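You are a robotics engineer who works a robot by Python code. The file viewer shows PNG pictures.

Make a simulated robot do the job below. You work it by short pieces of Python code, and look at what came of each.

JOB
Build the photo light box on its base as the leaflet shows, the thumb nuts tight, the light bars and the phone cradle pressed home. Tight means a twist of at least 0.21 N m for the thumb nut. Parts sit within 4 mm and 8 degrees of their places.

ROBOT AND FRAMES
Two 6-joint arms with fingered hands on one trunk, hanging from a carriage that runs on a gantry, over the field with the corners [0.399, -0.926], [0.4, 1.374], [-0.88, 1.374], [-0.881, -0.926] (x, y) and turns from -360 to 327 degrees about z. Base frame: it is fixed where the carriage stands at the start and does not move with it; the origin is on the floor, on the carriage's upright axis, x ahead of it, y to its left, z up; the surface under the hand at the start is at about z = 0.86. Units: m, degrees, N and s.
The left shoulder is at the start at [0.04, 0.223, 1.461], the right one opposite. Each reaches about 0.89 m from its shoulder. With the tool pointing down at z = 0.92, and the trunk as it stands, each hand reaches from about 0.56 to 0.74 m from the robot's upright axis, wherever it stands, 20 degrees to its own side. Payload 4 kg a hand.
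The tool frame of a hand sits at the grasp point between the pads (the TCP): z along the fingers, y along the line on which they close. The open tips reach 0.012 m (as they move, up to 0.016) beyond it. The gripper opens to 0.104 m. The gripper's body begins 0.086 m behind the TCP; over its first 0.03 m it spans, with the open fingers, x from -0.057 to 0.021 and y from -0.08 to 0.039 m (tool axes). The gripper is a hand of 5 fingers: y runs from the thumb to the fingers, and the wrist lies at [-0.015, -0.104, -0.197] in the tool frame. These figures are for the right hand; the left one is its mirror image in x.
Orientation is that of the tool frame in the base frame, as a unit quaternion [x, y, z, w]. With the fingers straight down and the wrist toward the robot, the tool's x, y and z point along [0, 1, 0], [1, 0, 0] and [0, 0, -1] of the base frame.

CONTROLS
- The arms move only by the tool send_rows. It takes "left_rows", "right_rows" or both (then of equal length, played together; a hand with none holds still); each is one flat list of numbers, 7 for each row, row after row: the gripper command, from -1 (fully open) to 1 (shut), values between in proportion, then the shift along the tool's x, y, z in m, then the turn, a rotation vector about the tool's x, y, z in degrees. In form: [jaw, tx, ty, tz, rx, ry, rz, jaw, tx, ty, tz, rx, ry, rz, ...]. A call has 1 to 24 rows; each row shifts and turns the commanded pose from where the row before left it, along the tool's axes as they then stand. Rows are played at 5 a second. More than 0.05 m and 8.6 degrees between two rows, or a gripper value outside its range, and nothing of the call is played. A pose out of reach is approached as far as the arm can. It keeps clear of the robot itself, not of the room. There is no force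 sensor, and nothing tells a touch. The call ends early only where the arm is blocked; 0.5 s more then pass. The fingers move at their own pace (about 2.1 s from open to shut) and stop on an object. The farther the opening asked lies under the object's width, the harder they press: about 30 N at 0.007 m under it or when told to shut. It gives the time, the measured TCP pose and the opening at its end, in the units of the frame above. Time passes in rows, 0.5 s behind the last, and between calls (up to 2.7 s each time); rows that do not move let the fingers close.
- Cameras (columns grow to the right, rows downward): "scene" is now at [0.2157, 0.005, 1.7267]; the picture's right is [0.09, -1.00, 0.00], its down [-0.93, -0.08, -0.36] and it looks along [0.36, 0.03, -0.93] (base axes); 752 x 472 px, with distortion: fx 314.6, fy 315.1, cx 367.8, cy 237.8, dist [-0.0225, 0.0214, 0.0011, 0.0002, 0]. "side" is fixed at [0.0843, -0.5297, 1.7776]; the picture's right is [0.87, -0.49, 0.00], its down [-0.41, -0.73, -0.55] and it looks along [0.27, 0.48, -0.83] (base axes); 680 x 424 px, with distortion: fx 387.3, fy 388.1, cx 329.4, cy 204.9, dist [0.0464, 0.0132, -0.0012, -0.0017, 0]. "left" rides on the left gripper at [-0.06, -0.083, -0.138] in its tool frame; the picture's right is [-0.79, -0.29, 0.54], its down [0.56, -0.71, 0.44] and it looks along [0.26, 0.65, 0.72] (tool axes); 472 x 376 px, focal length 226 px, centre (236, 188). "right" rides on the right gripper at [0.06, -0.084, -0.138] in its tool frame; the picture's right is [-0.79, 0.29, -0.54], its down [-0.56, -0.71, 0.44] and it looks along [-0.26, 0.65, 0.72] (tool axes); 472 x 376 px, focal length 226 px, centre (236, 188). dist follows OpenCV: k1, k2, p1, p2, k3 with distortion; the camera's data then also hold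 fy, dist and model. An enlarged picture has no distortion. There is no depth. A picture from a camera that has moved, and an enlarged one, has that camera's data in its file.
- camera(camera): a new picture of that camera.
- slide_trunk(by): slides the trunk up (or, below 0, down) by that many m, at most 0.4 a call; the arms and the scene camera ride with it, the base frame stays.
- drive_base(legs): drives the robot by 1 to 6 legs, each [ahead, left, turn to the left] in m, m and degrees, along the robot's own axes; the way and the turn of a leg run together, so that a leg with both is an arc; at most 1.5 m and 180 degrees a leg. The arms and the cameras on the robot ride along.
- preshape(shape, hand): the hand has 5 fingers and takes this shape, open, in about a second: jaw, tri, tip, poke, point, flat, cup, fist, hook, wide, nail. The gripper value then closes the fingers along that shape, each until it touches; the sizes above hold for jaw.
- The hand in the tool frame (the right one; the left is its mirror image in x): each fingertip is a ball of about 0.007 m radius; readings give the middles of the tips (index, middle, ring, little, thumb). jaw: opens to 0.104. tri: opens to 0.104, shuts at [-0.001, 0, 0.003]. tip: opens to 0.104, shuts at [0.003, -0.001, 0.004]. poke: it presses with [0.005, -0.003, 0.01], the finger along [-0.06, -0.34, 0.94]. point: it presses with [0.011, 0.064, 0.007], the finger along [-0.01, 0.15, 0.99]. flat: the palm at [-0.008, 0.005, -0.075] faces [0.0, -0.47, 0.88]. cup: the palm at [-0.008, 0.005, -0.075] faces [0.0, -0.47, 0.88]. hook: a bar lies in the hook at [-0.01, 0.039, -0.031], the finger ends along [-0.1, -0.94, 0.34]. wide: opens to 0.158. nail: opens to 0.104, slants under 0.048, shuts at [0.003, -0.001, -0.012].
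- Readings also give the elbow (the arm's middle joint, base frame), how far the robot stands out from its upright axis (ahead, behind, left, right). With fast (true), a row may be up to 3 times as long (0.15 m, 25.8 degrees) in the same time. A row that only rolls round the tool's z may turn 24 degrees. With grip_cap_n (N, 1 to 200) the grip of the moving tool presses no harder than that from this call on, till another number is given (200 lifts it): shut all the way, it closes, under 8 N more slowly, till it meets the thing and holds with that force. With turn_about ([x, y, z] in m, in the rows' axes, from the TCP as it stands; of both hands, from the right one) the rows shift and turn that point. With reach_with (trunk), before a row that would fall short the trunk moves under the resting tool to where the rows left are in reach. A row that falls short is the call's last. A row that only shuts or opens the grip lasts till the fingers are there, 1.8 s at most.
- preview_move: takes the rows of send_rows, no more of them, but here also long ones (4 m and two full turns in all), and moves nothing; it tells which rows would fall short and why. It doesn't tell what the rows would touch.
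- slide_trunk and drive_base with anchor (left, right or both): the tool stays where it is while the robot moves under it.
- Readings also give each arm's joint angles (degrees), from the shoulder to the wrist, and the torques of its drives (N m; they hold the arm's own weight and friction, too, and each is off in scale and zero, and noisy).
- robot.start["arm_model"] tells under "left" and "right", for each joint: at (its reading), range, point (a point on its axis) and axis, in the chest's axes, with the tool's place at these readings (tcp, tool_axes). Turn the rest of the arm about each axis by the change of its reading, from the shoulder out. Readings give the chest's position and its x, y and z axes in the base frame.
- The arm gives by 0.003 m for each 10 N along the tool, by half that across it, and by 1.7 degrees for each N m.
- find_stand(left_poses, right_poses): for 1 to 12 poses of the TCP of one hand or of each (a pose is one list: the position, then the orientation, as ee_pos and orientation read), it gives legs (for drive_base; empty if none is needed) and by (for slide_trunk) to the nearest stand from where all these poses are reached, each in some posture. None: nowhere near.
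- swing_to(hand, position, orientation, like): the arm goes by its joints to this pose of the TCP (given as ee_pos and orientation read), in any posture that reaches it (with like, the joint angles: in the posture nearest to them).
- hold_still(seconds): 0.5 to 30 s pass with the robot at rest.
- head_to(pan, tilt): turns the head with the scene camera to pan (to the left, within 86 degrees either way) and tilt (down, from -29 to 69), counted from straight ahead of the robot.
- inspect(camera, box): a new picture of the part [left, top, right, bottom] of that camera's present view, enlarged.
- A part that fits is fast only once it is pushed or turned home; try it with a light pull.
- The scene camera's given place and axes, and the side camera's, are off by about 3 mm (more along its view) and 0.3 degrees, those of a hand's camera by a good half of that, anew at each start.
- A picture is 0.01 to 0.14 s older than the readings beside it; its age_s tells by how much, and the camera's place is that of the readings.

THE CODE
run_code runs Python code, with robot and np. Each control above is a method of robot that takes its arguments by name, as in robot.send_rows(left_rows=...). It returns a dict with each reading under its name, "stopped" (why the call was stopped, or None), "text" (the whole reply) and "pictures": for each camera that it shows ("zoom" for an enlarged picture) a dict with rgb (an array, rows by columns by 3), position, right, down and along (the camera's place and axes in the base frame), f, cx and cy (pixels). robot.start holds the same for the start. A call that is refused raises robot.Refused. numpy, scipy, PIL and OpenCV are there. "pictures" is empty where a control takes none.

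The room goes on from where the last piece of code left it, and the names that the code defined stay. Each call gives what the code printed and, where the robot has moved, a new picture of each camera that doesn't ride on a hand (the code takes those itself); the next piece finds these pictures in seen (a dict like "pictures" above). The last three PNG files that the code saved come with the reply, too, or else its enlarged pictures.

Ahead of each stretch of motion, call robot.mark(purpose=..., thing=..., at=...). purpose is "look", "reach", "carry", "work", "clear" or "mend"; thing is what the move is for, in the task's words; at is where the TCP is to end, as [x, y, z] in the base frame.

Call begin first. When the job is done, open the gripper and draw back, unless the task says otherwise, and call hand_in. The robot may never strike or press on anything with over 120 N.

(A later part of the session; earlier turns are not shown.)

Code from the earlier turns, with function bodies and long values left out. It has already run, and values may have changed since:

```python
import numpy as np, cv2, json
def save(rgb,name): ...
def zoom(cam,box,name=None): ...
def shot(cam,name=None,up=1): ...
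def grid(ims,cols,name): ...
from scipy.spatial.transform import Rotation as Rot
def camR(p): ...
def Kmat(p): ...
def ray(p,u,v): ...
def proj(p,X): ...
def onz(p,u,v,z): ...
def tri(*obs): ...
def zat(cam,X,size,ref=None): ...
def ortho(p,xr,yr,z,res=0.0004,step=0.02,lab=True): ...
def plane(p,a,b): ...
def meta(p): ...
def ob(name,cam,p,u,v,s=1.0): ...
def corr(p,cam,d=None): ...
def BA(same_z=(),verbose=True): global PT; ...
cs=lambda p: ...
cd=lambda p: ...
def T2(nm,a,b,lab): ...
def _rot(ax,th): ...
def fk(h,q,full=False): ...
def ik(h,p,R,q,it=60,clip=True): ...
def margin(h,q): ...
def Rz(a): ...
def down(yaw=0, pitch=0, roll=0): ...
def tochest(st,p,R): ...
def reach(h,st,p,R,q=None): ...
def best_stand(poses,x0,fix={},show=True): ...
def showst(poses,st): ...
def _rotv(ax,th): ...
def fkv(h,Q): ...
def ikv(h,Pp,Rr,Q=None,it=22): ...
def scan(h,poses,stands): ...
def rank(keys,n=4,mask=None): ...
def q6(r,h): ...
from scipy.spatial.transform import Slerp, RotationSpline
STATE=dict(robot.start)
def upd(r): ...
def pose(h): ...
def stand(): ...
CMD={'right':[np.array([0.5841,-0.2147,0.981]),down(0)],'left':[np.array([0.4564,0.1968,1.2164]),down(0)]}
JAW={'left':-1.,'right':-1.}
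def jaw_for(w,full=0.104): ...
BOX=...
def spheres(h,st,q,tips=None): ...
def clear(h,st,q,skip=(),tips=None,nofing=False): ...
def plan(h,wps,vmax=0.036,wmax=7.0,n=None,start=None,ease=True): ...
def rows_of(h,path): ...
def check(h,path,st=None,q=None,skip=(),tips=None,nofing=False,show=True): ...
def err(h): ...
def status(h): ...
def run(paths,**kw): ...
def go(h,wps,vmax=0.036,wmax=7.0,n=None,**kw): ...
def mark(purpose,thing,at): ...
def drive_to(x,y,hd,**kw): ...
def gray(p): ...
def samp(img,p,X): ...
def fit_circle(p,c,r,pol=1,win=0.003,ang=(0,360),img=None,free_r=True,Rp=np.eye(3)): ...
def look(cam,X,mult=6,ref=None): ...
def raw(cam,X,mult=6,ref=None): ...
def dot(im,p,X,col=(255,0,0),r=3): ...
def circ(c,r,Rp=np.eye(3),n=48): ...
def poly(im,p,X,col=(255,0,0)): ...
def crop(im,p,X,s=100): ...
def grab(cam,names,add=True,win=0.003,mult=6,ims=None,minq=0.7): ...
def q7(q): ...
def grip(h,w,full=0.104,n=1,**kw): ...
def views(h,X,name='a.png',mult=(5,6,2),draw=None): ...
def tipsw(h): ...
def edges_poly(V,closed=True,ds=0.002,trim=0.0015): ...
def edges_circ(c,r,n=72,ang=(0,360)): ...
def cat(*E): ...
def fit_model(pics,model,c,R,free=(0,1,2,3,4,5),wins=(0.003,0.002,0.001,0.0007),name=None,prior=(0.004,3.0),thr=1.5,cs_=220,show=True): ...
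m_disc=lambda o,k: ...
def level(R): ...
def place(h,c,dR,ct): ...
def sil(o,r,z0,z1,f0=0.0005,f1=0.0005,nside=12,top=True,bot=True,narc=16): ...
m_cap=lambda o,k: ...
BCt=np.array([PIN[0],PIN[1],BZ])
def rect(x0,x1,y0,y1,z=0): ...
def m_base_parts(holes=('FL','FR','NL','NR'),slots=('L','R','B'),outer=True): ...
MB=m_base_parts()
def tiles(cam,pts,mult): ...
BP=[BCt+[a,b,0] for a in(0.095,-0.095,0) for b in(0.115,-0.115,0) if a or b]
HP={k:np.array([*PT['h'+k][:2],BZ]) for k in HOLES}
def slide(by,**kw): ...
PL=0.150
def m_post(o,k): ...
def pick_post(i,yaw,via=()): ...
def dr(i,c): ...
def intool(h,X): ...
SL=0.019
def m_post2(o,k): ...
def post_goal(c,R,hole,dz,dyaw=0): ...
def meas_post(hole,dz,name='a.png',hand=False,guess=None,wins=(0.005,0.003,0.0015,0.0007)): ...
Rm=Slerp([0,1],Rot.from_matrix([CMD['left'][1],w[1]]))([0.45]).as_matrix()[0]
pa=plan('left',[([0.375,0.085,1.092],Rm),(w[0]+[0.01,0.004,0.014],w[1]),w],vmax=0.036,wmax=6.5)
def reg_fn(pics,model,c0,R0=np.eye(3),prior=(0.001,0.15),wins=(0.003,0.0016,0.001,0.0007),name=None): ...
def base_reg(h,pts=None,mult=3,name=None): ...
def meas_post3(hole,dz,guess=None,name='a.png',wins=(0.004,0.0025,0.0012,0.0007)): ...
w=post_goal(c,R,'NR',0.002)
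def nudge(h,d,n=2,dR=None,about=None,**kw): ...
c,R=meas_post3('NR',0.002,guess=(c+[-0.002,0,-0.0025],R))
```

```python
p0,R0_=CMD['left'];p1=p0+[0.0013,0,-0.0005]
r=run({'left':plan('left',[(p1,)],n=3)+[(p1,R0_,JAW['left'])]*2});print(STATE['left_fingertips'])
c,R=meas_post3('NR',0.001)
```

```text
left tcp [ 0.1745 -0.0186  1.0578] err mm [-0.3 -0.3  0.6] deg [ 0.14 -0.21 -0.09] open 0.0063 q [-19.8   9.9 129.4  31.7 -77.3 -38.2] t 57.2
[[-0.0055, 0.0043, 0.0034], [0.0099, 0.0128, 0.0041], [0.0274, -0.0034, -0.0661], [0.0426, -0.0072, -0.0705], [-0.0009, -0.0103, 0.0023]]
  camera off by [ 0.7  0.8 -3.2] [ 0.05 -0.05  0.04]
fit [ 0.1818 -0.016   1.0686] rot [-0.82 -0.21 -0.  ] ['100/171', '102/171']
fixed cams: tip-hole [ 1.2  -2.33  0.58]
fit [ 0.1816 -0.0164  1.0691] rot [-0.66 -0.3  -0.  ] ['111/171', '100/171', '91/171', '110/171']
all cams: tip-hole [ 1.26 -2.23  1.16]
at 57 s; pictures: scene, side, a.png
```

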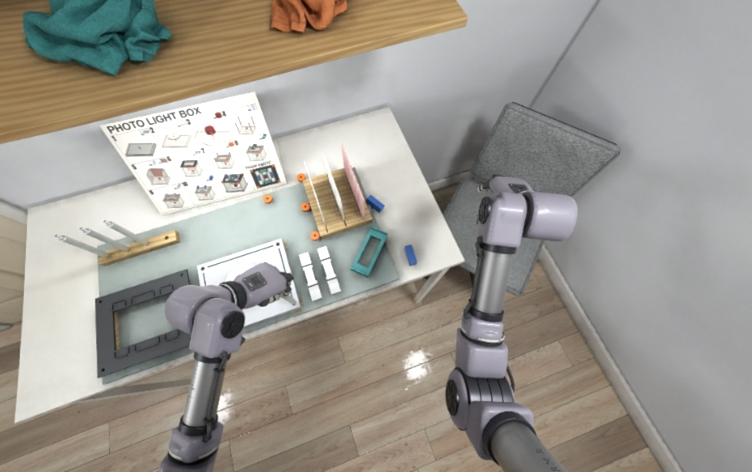

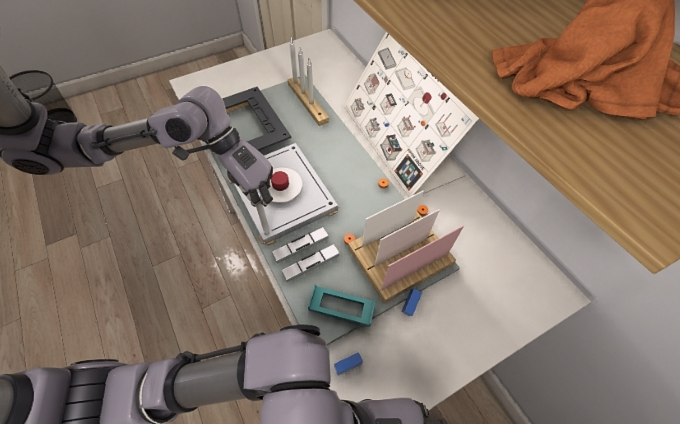

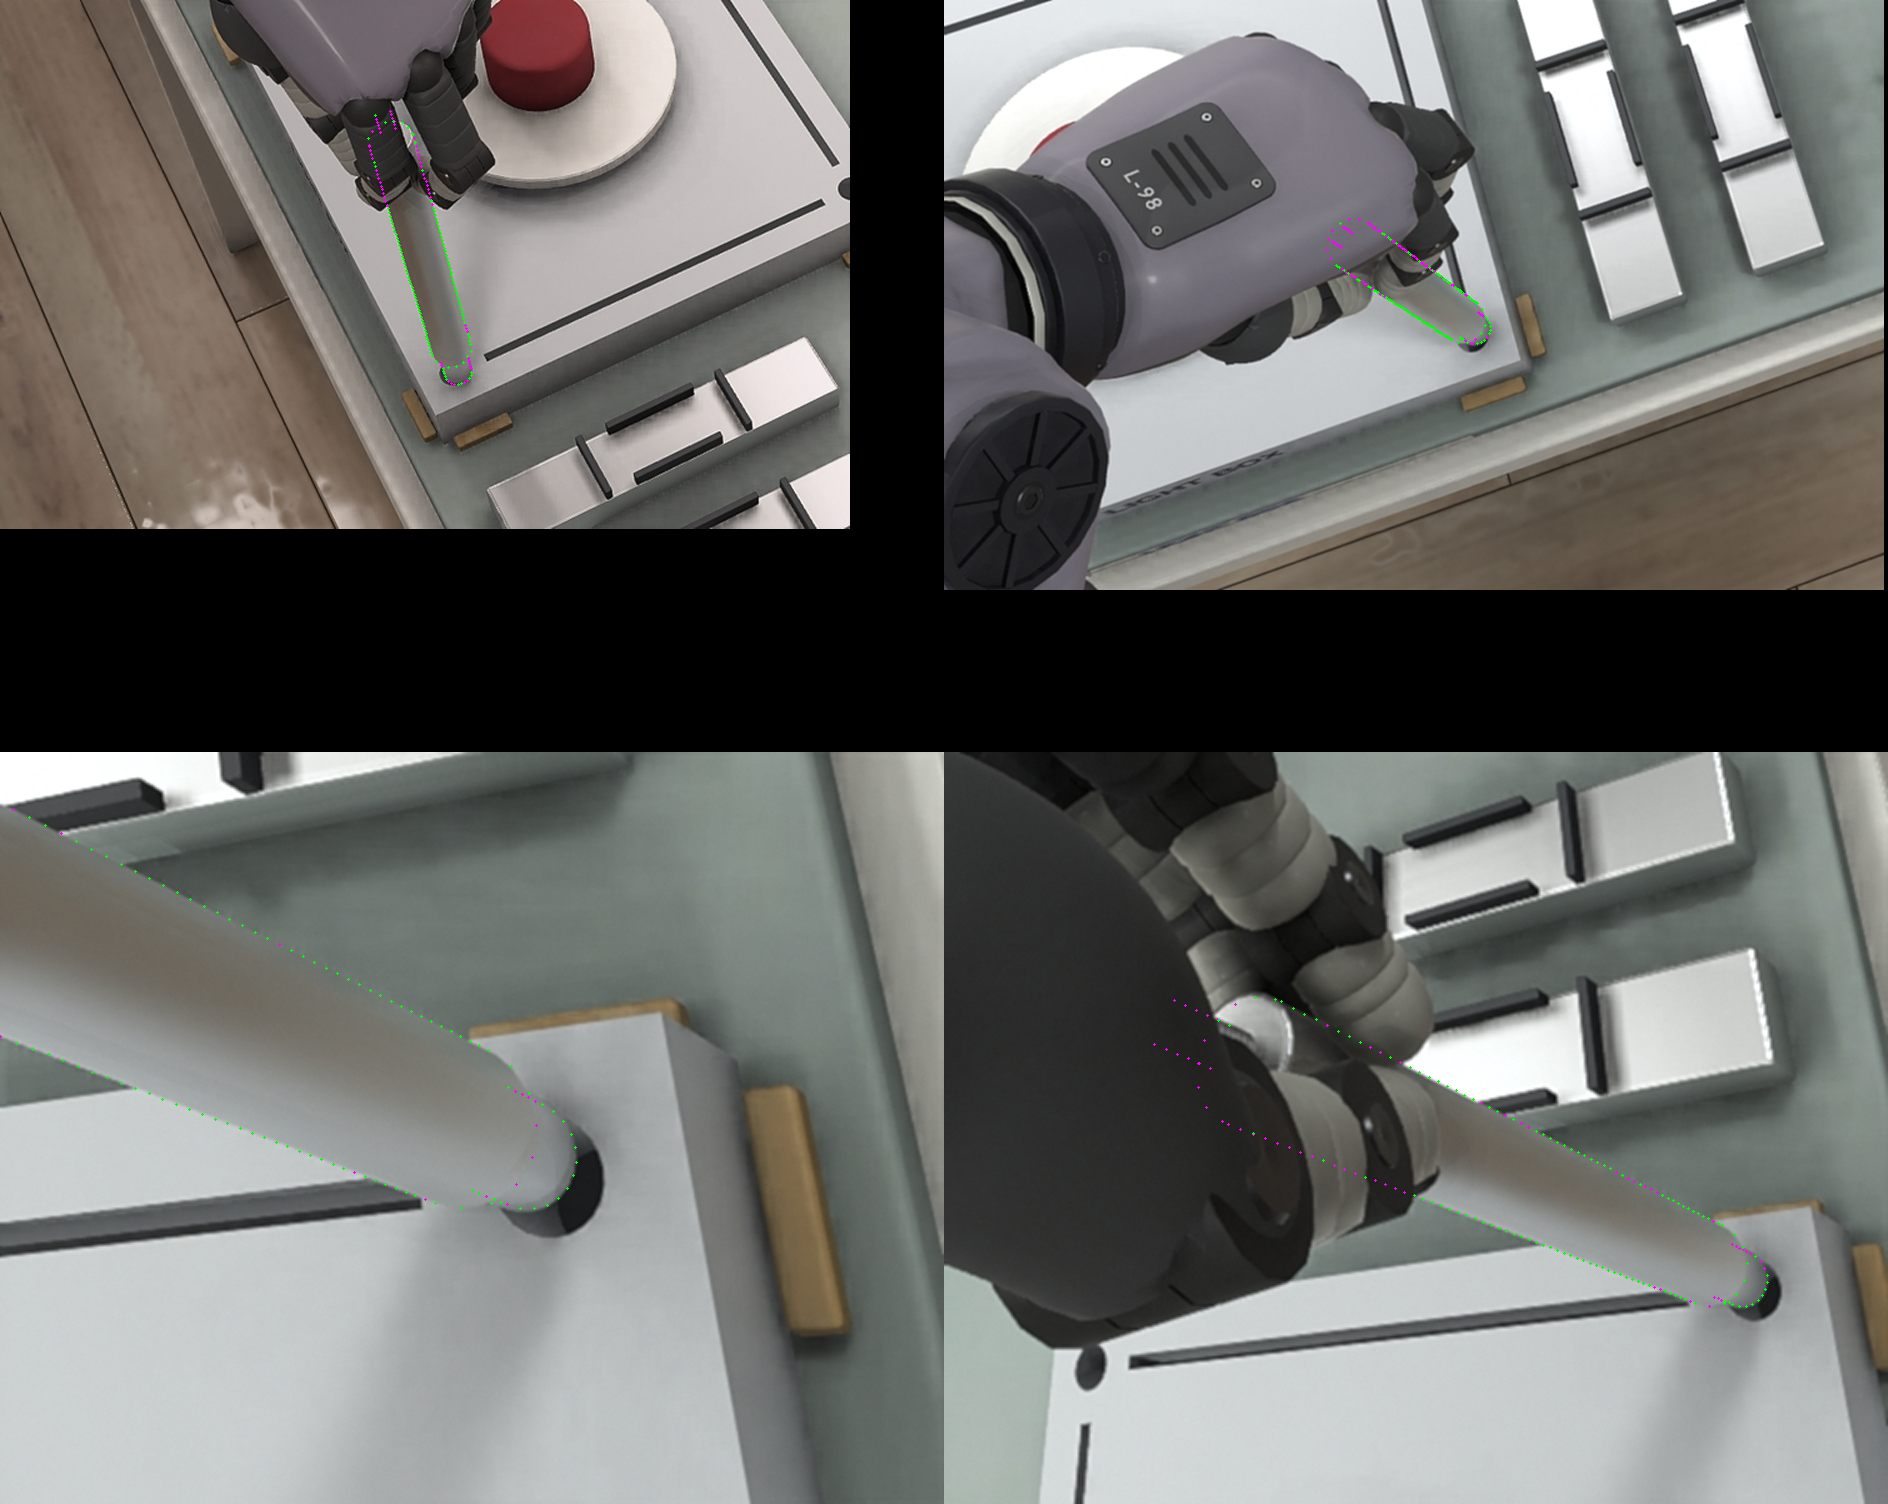

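```python
p0,R0_=CMD['left'];p1=p0+[-0.0005,0.0018,0];j=JAW['left']
r=run({'left':plan('left',[(p1,)],n=2)+[(p1-[0,0,0.001*k],R0_,j) for k in(0.7,1.4,2.2,3.2,4.2,5.2)]});print(STATE['left_fingertips'])
c,R=meas_post3('NR',-0.003)
```

```text
left tcp [ 0.1759 -0.018   1.0549] err mm [ 1.6 -1.5  2.9] deg [ 0.04 -0.34  0.04] open 0.0061 q [-20.1  10.1 129.   31.9 -76.5 -38.5] t 59.2
[[-0.0059, 0.0025, 0.0028], [0.0099, 0.0124, 0.0024], [0.0274, -0.0034, -0.0661], [0.0426, -0.0072, -0.0705], [-0.0009, -0.0103, 0.0023]]
  camera off by [ 0.9  1.8 -1.1] [-0.   -0.12  0.01]
fit [ 0.1834 -0.0129  1.0656] rot [-1.11  0.65 -0.  ] ['92/171', '70/171']
fixed cams: tip-hole [ 0.3  -0.09 -2.38]
fit [ 0.1831 -0.0135  1.0649] rot [-0.83  0.49 -0.  ] ['96/171', '85/171', '40/171', '65/171']
all cams: tip-hole [ 0.45  0.21 -3.03]
at 59 s; pictures: scene, side, a.png
```

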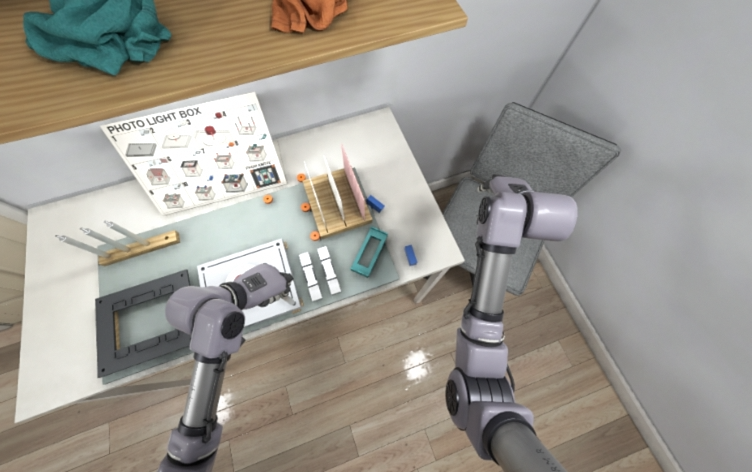

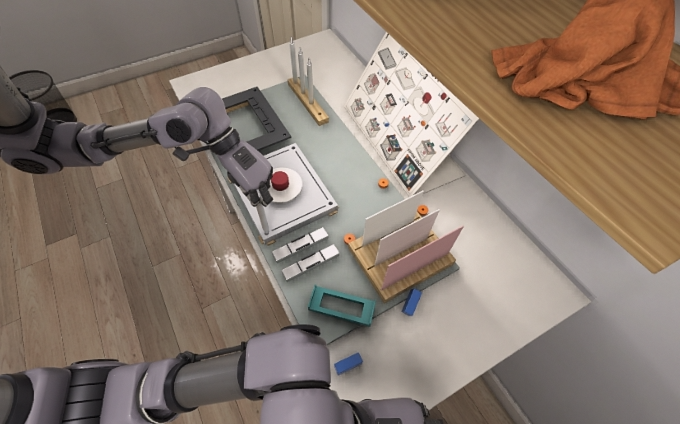

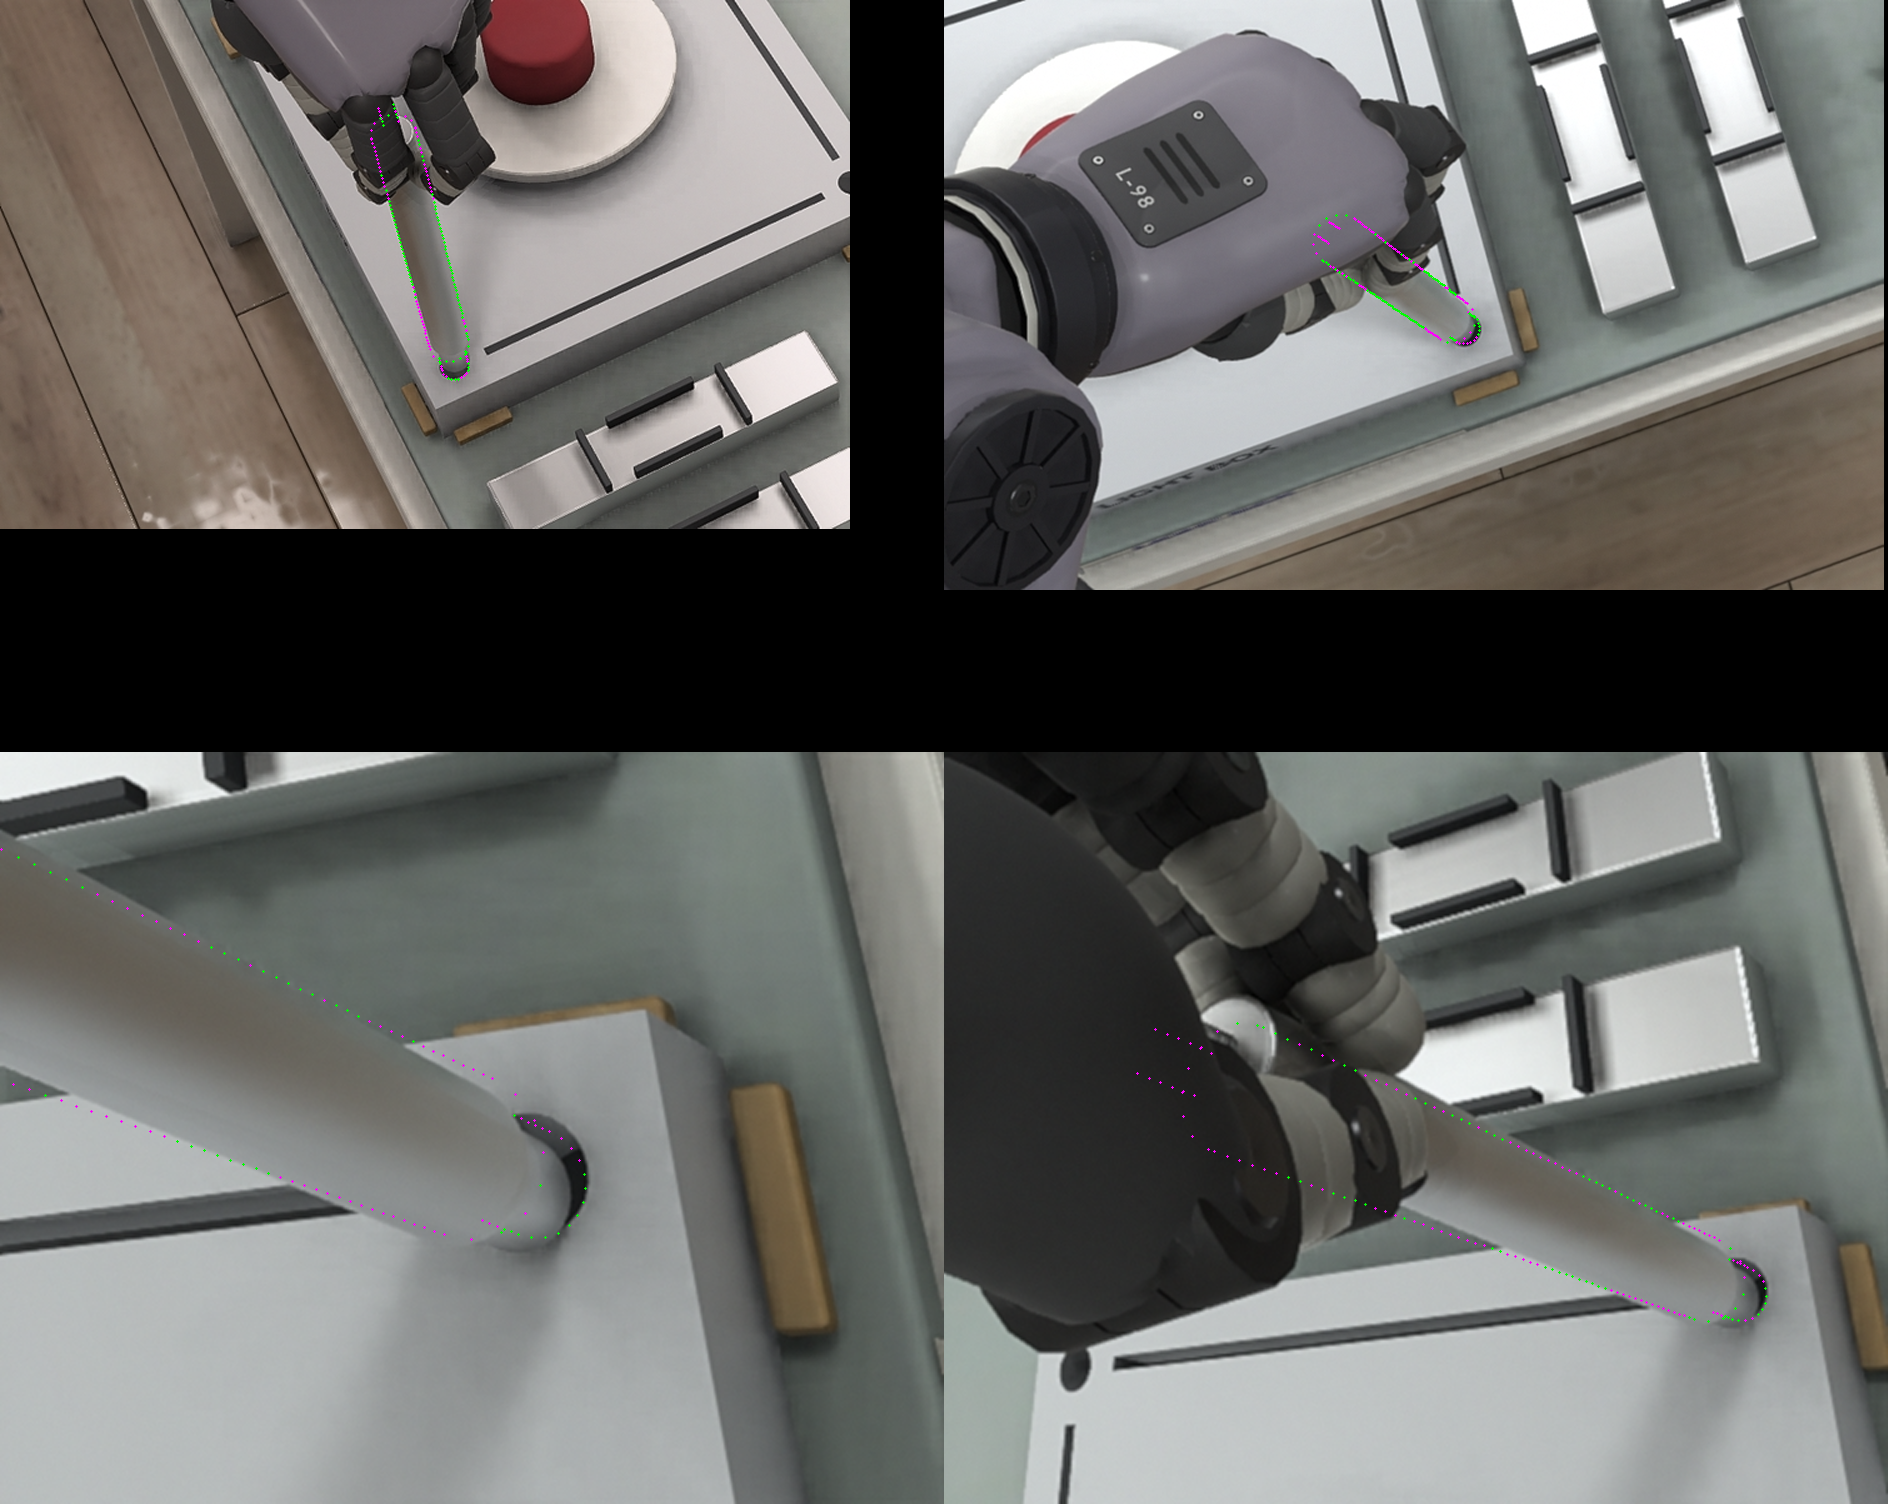

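```python
c,R=meas_post3('NR',0.0,guess=(HP['NR']+[0.0015,0.0012,PL+SL],np.eye(3)),wins=(0.0015,0.001,0.0007))
```

```text
camera off by [ 0.9  1.7 -1.1] [-0.01 -0.11  0.  ]
fit [ 0.1821 -0.0153  1.0673] rot [ 0.22 -0.22  0.  ] ['97/171', '90/171']
fixed cams: tip-hole [ 1.52  1.52 -0.7 ]
fit [ 0.182  -0.0158  1.0674] rot [ 0.43 -0.23 -0.  ] ['109/171', '99/171', '90/171', '117/171']
all cams: tip-hole [ 1.44  1.66 -0.59]
at 59 s; pictures: a.png
```

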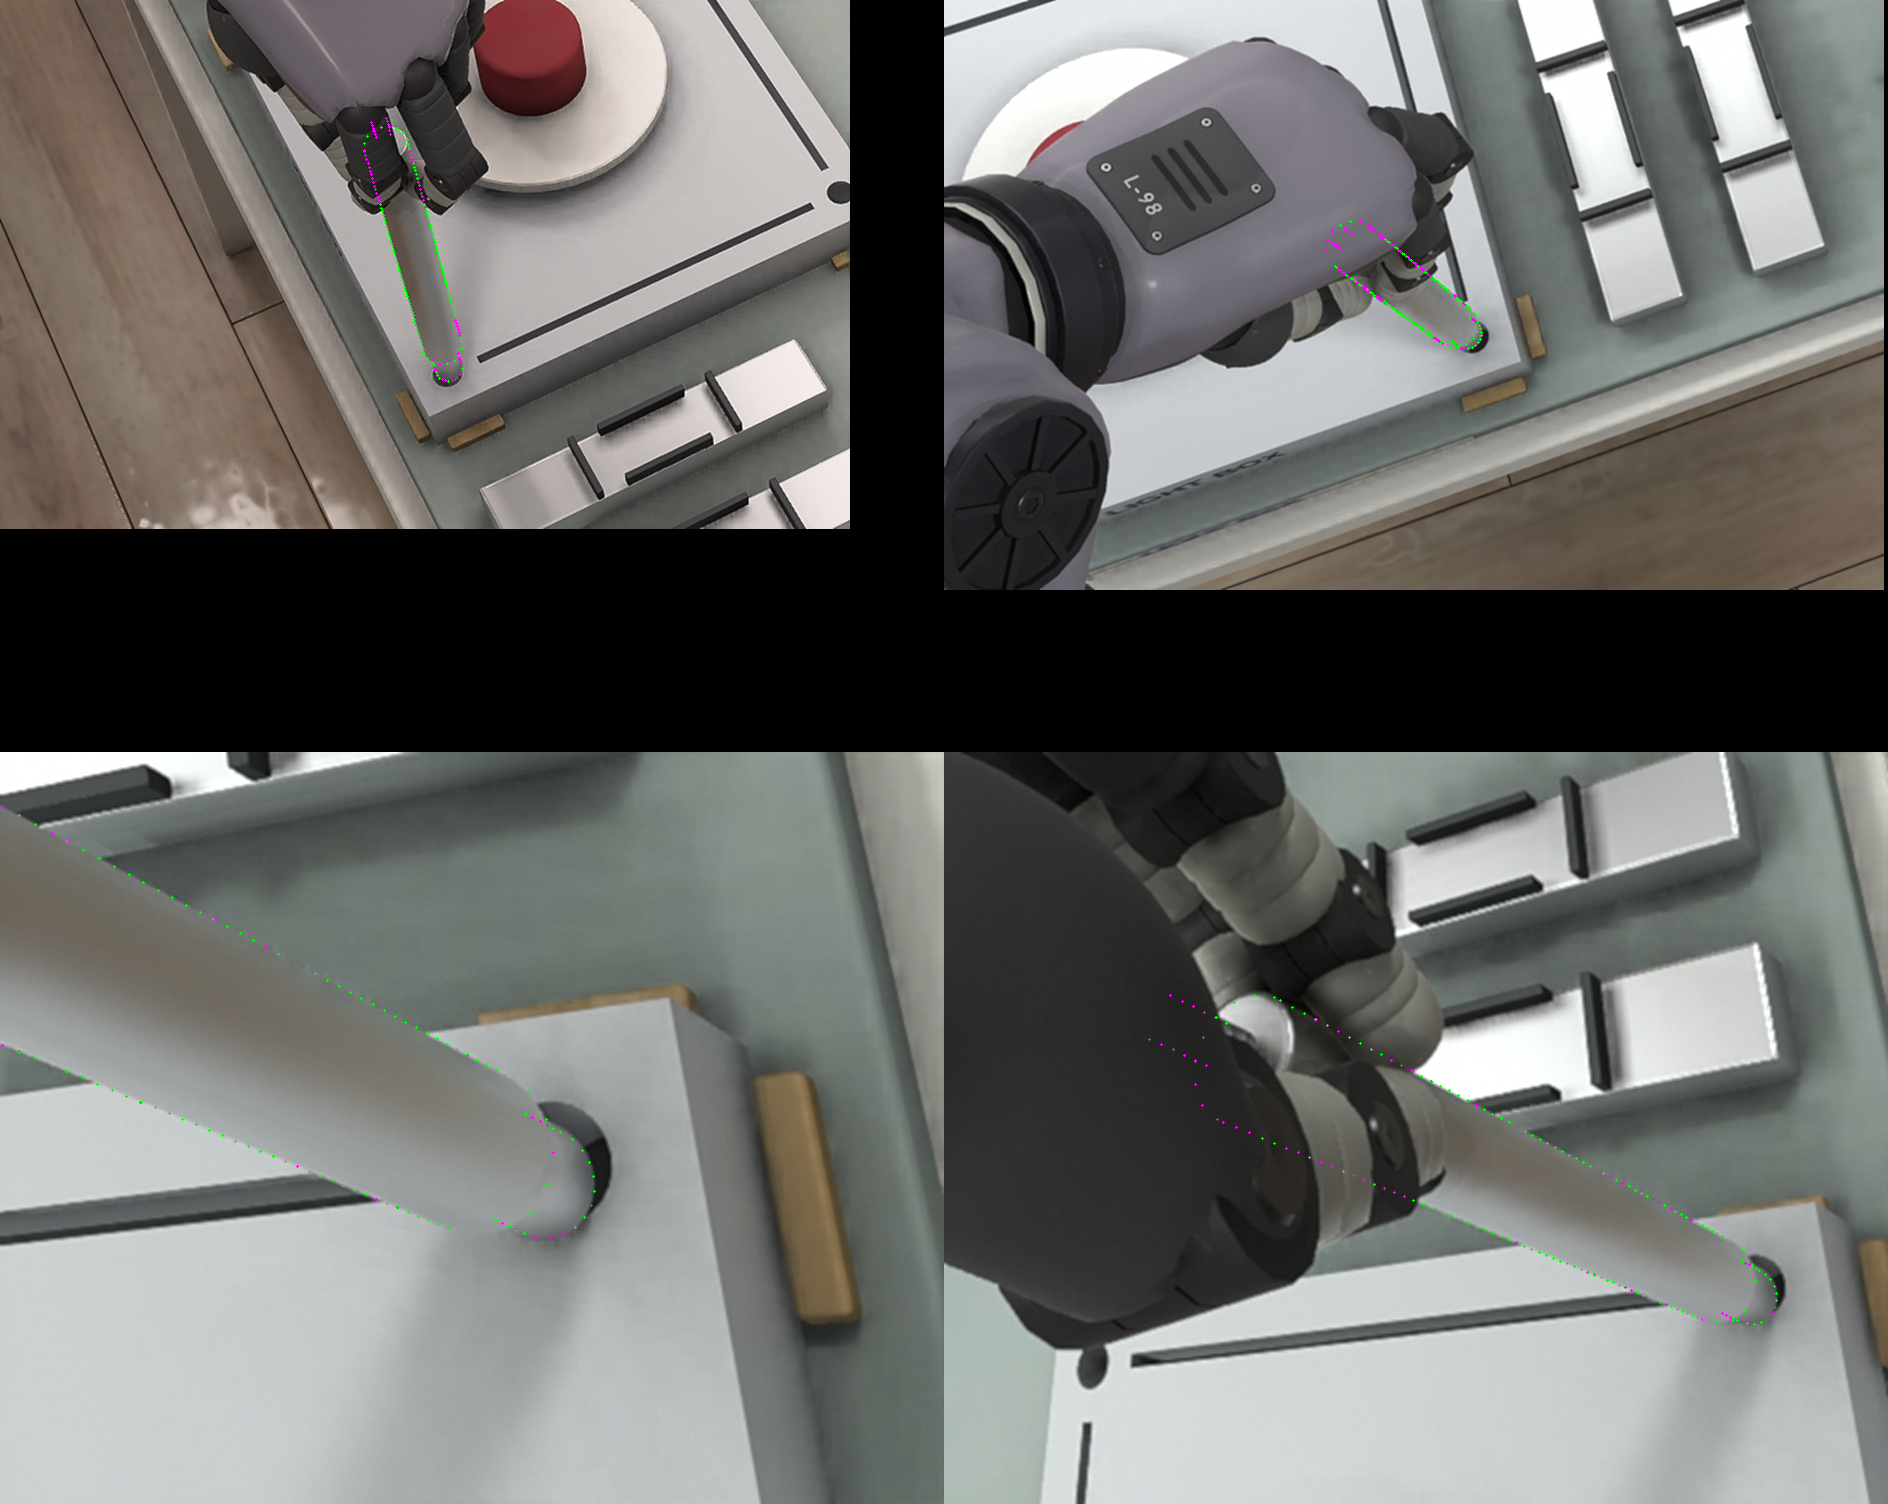

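```python
p0,R0_=CMD['left'];j=JAW['left']
seq=[(0,0,2.0),(-0.5,-0.5,3.0),(-1.1,-1.2,3.0),(-1.3,-1.4,2.8),(-1.3,-1.4,2.3),(-1.3,-1.4,1.6),(-1.3,-1.4,0.8),(-1.3,-1.4,0)]
r=run({'left':[(p0+np.array(s)/1000,R0_,j) for s in seq]});print(STATE['left_fingertips'])
c,R=meas_post3('NR',0.0,guess=(HP['NR']+[0,0,PL+SL-0.002],np.eye(3)),wins=(0.003,0.0015,0.001,0.0007))
```

```text
left tcp [ 0.1743 -0.0167  1.0543] err mm [1.3 1.2 2.3] deg [ 0.04 -0.34  0.04] open 0.0072 q [-20.3   9.9 129.1  31.8 -76.4 -38.6] t 61.3
[[-0.0059, 0.0025, 0.0028], [0.0099, 0.0124, 0.0024], [0.0274, -0.0034, -0.0661], [0.0426, -0.0072, -0.0705], [-0.0009, -0.0103, 0.0023]]
  camera off by [-0.7  1.9 -1.4] [-0.   -0.14  0.06]
fit [ 0.1825 -0.0133  1.0649] rot [-1.09  0.42  0.  ] ['80/171', '78/171']
fixed cams: tip-hole [ 0.02 -0.33 -3.03]
fit [ 0.1815 -0.0149  1.0644] rot [-0.06 -0.26 -0.  ] ['87/171', '73/171', '52/171', '85/171']
all cams: tip-hole [ 1.01  1.09 -3.64]
at 61 s; pictures: scene, side, a.png
```

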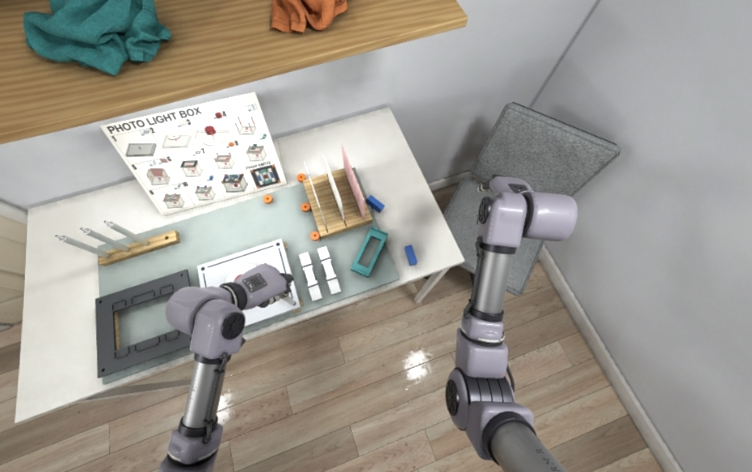

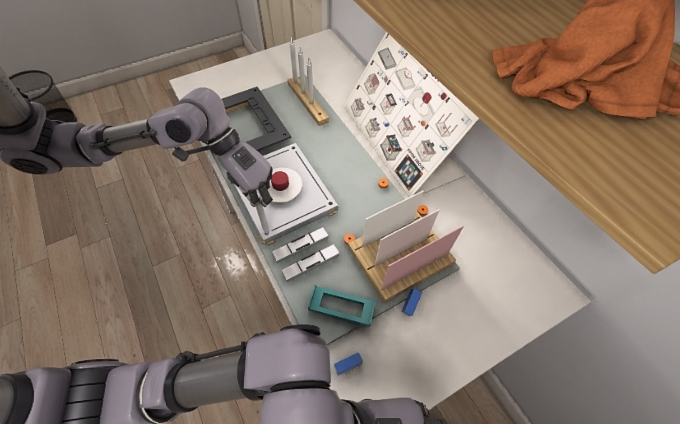

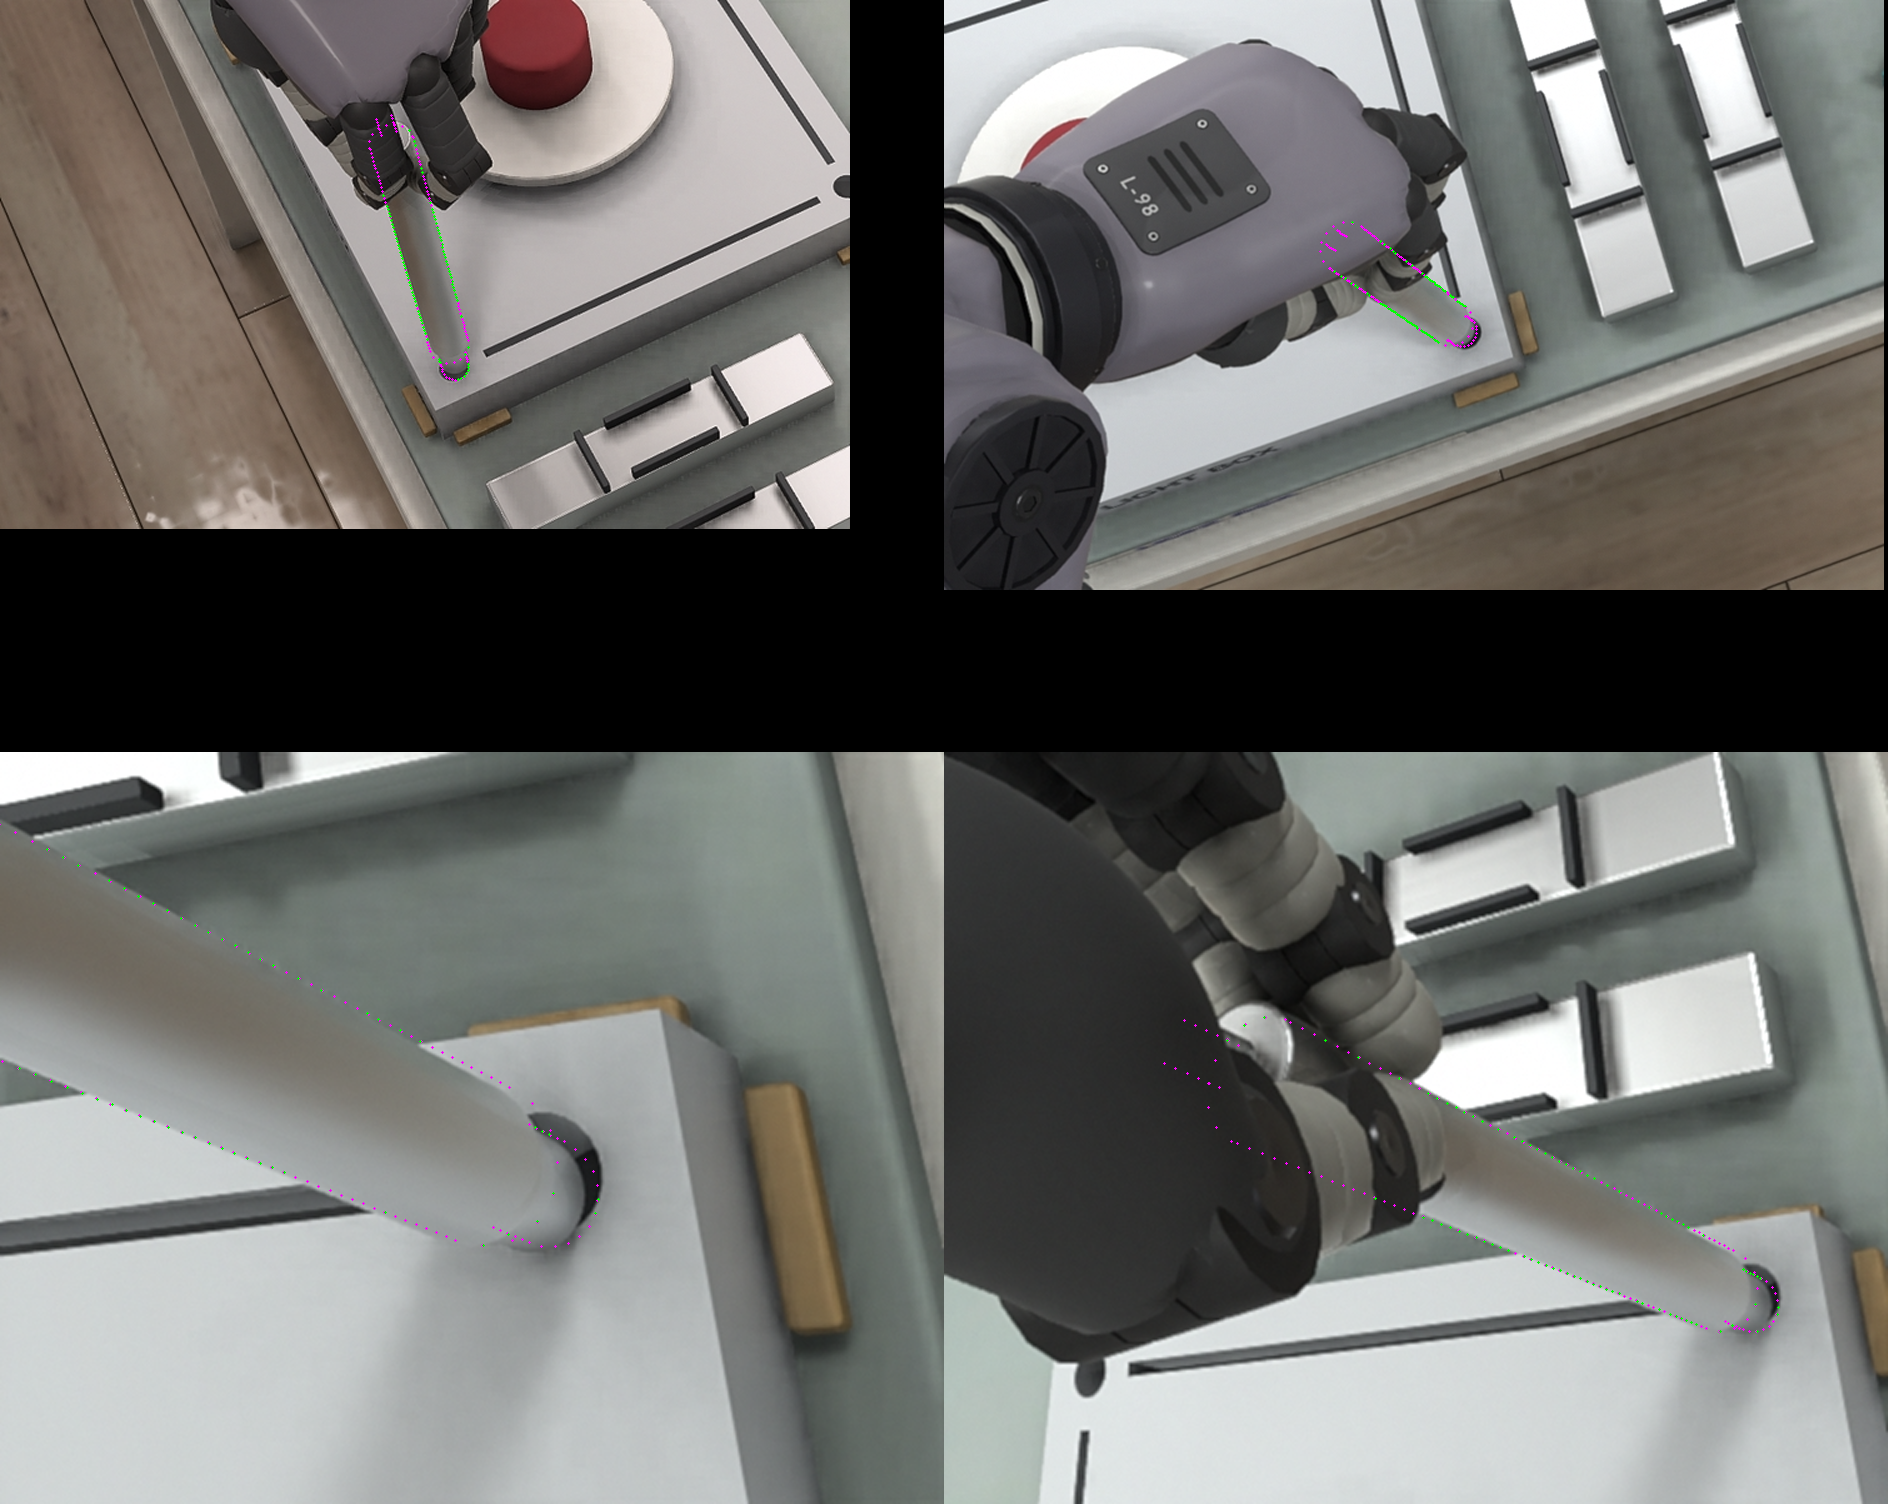

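```python
mark('mend','post',[*HP['NR'][:2],1.037])
r=nudge('left',[0,0,5.5],n=3)
def post_in_hand(g):
    pics=[look('left',g[0]-[0,0,0.15],6),look('left',g[0]-[0,0,0.04],3)]
    c,R=fit_model(pics,m_post2,*g,free=(0,1,2,3,4),prior=(0.003,2),wins=(0.003,0.0015,0.0007),thr=0.7,show=False)
    p,Rt=pose('left');return (Rt.T@(c-p)*1000).round(1),(Rt.T@(c+R@[0,0,-PL-SL]-p)*1000).round(1)
g=(HP['NR']+[0,0,PL+SL+0.0015],np.eye(3))
for k in range(3):
    if k: upd(robot.hold_still(seconds=0.5));status('left')
    c,R=meas_post3('NR',0.0015,name='a.png' if k==2 else None);print('in hand',post_in_hand((c,R)))
```

```text
left tcp [ 0.1746 -0.0178  1.0581] err mm [1.6 0.1 0.6] deg [ 0.11 -0.09  0.02] open 0.0058 q [-20.    9.7 129.6  31.6 -77.3 -38.3] t 62.4
  camera off by [-0.6  1.7 -2.1] [-0.    0.    0.04]
fit [ 0.181  -0.0146  1.0663] rot [-0.63  0.01 -0.  ] ['94/171', '83/171']
fixed cams: tip-hole [-0.27 -0.32 -1.64]
fit [ 0.1803 -0.0166  1.0636] rot [ 0.59 -0.45 -0.  ] ['99/171', '89/171', '93/171', '119/171']
all cams: tip-hole [ 0.39  1.3  -4.37]
in hand (array([ 5.6, -1.1, -6.4]), array([  1.3,  -6. , 162.4]))
left tcp [ 0.1745 -0.0178  1.0584] err mm [1.5 0.1 0.9] deg [ 0.11 -0.09  0.02] open 0.0063 q [-20.1   9.8 129.7  31.6 -77.3 -38.2] t 62.9
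  camera off by [-0.6  1.7 -2.4] [ 0.01 -0.    0.03]
fit [ 0.1804 -0.0151  1.0686] rot [-0.78  0.02 -0.  ] ['102/171', '93/171']
fixed cams: tip-hole [-0.86 -1.22  0.58]
fit [ 0.1801 -0.0163  1.0675] rot [-0.21 -0.13 -0.  ] ['103/171', '91/171', '91/171', '115/171']
all cams: tip-hole [-0.77 -0.78 -0.54]
in hand (array([ 6.2, -1. , -9.1]), array([ -0.4,  -4.7, 159.7]))
left tcp [ 0.1746 -0.0177  1.0584] err mm [1.6 0.2 0.9] deg [ 0.11 -0.09  0.02] open 0.005 q [-20.    9.8 129.7  31.6 -77.3 -38.3] t 63.4
  camera off by [-0.5  1.7 -2.5] [0.03 0.01 0.03]
fit [ 0.1814 -0.0151  1.0697] rot [-1.06  0.   -0.  ] ['86/171', '84/171']
fixed cams: tip-hole [ 0.15 -2.08  1.76]
fit [ 0.1802 -0.0163  1.0699] rot [-0.43 -0.69 -0.01] ['103/171', '100/171', '92/171', '119/171']
all cams: tip-hole [ 1.   -1.42  1.91]
in hand (array([  7. ,  -0.2, -11.8]), array([  0.4,  -4. , 157. ]))
at 63 s; pictures: scene, side, a.png
```

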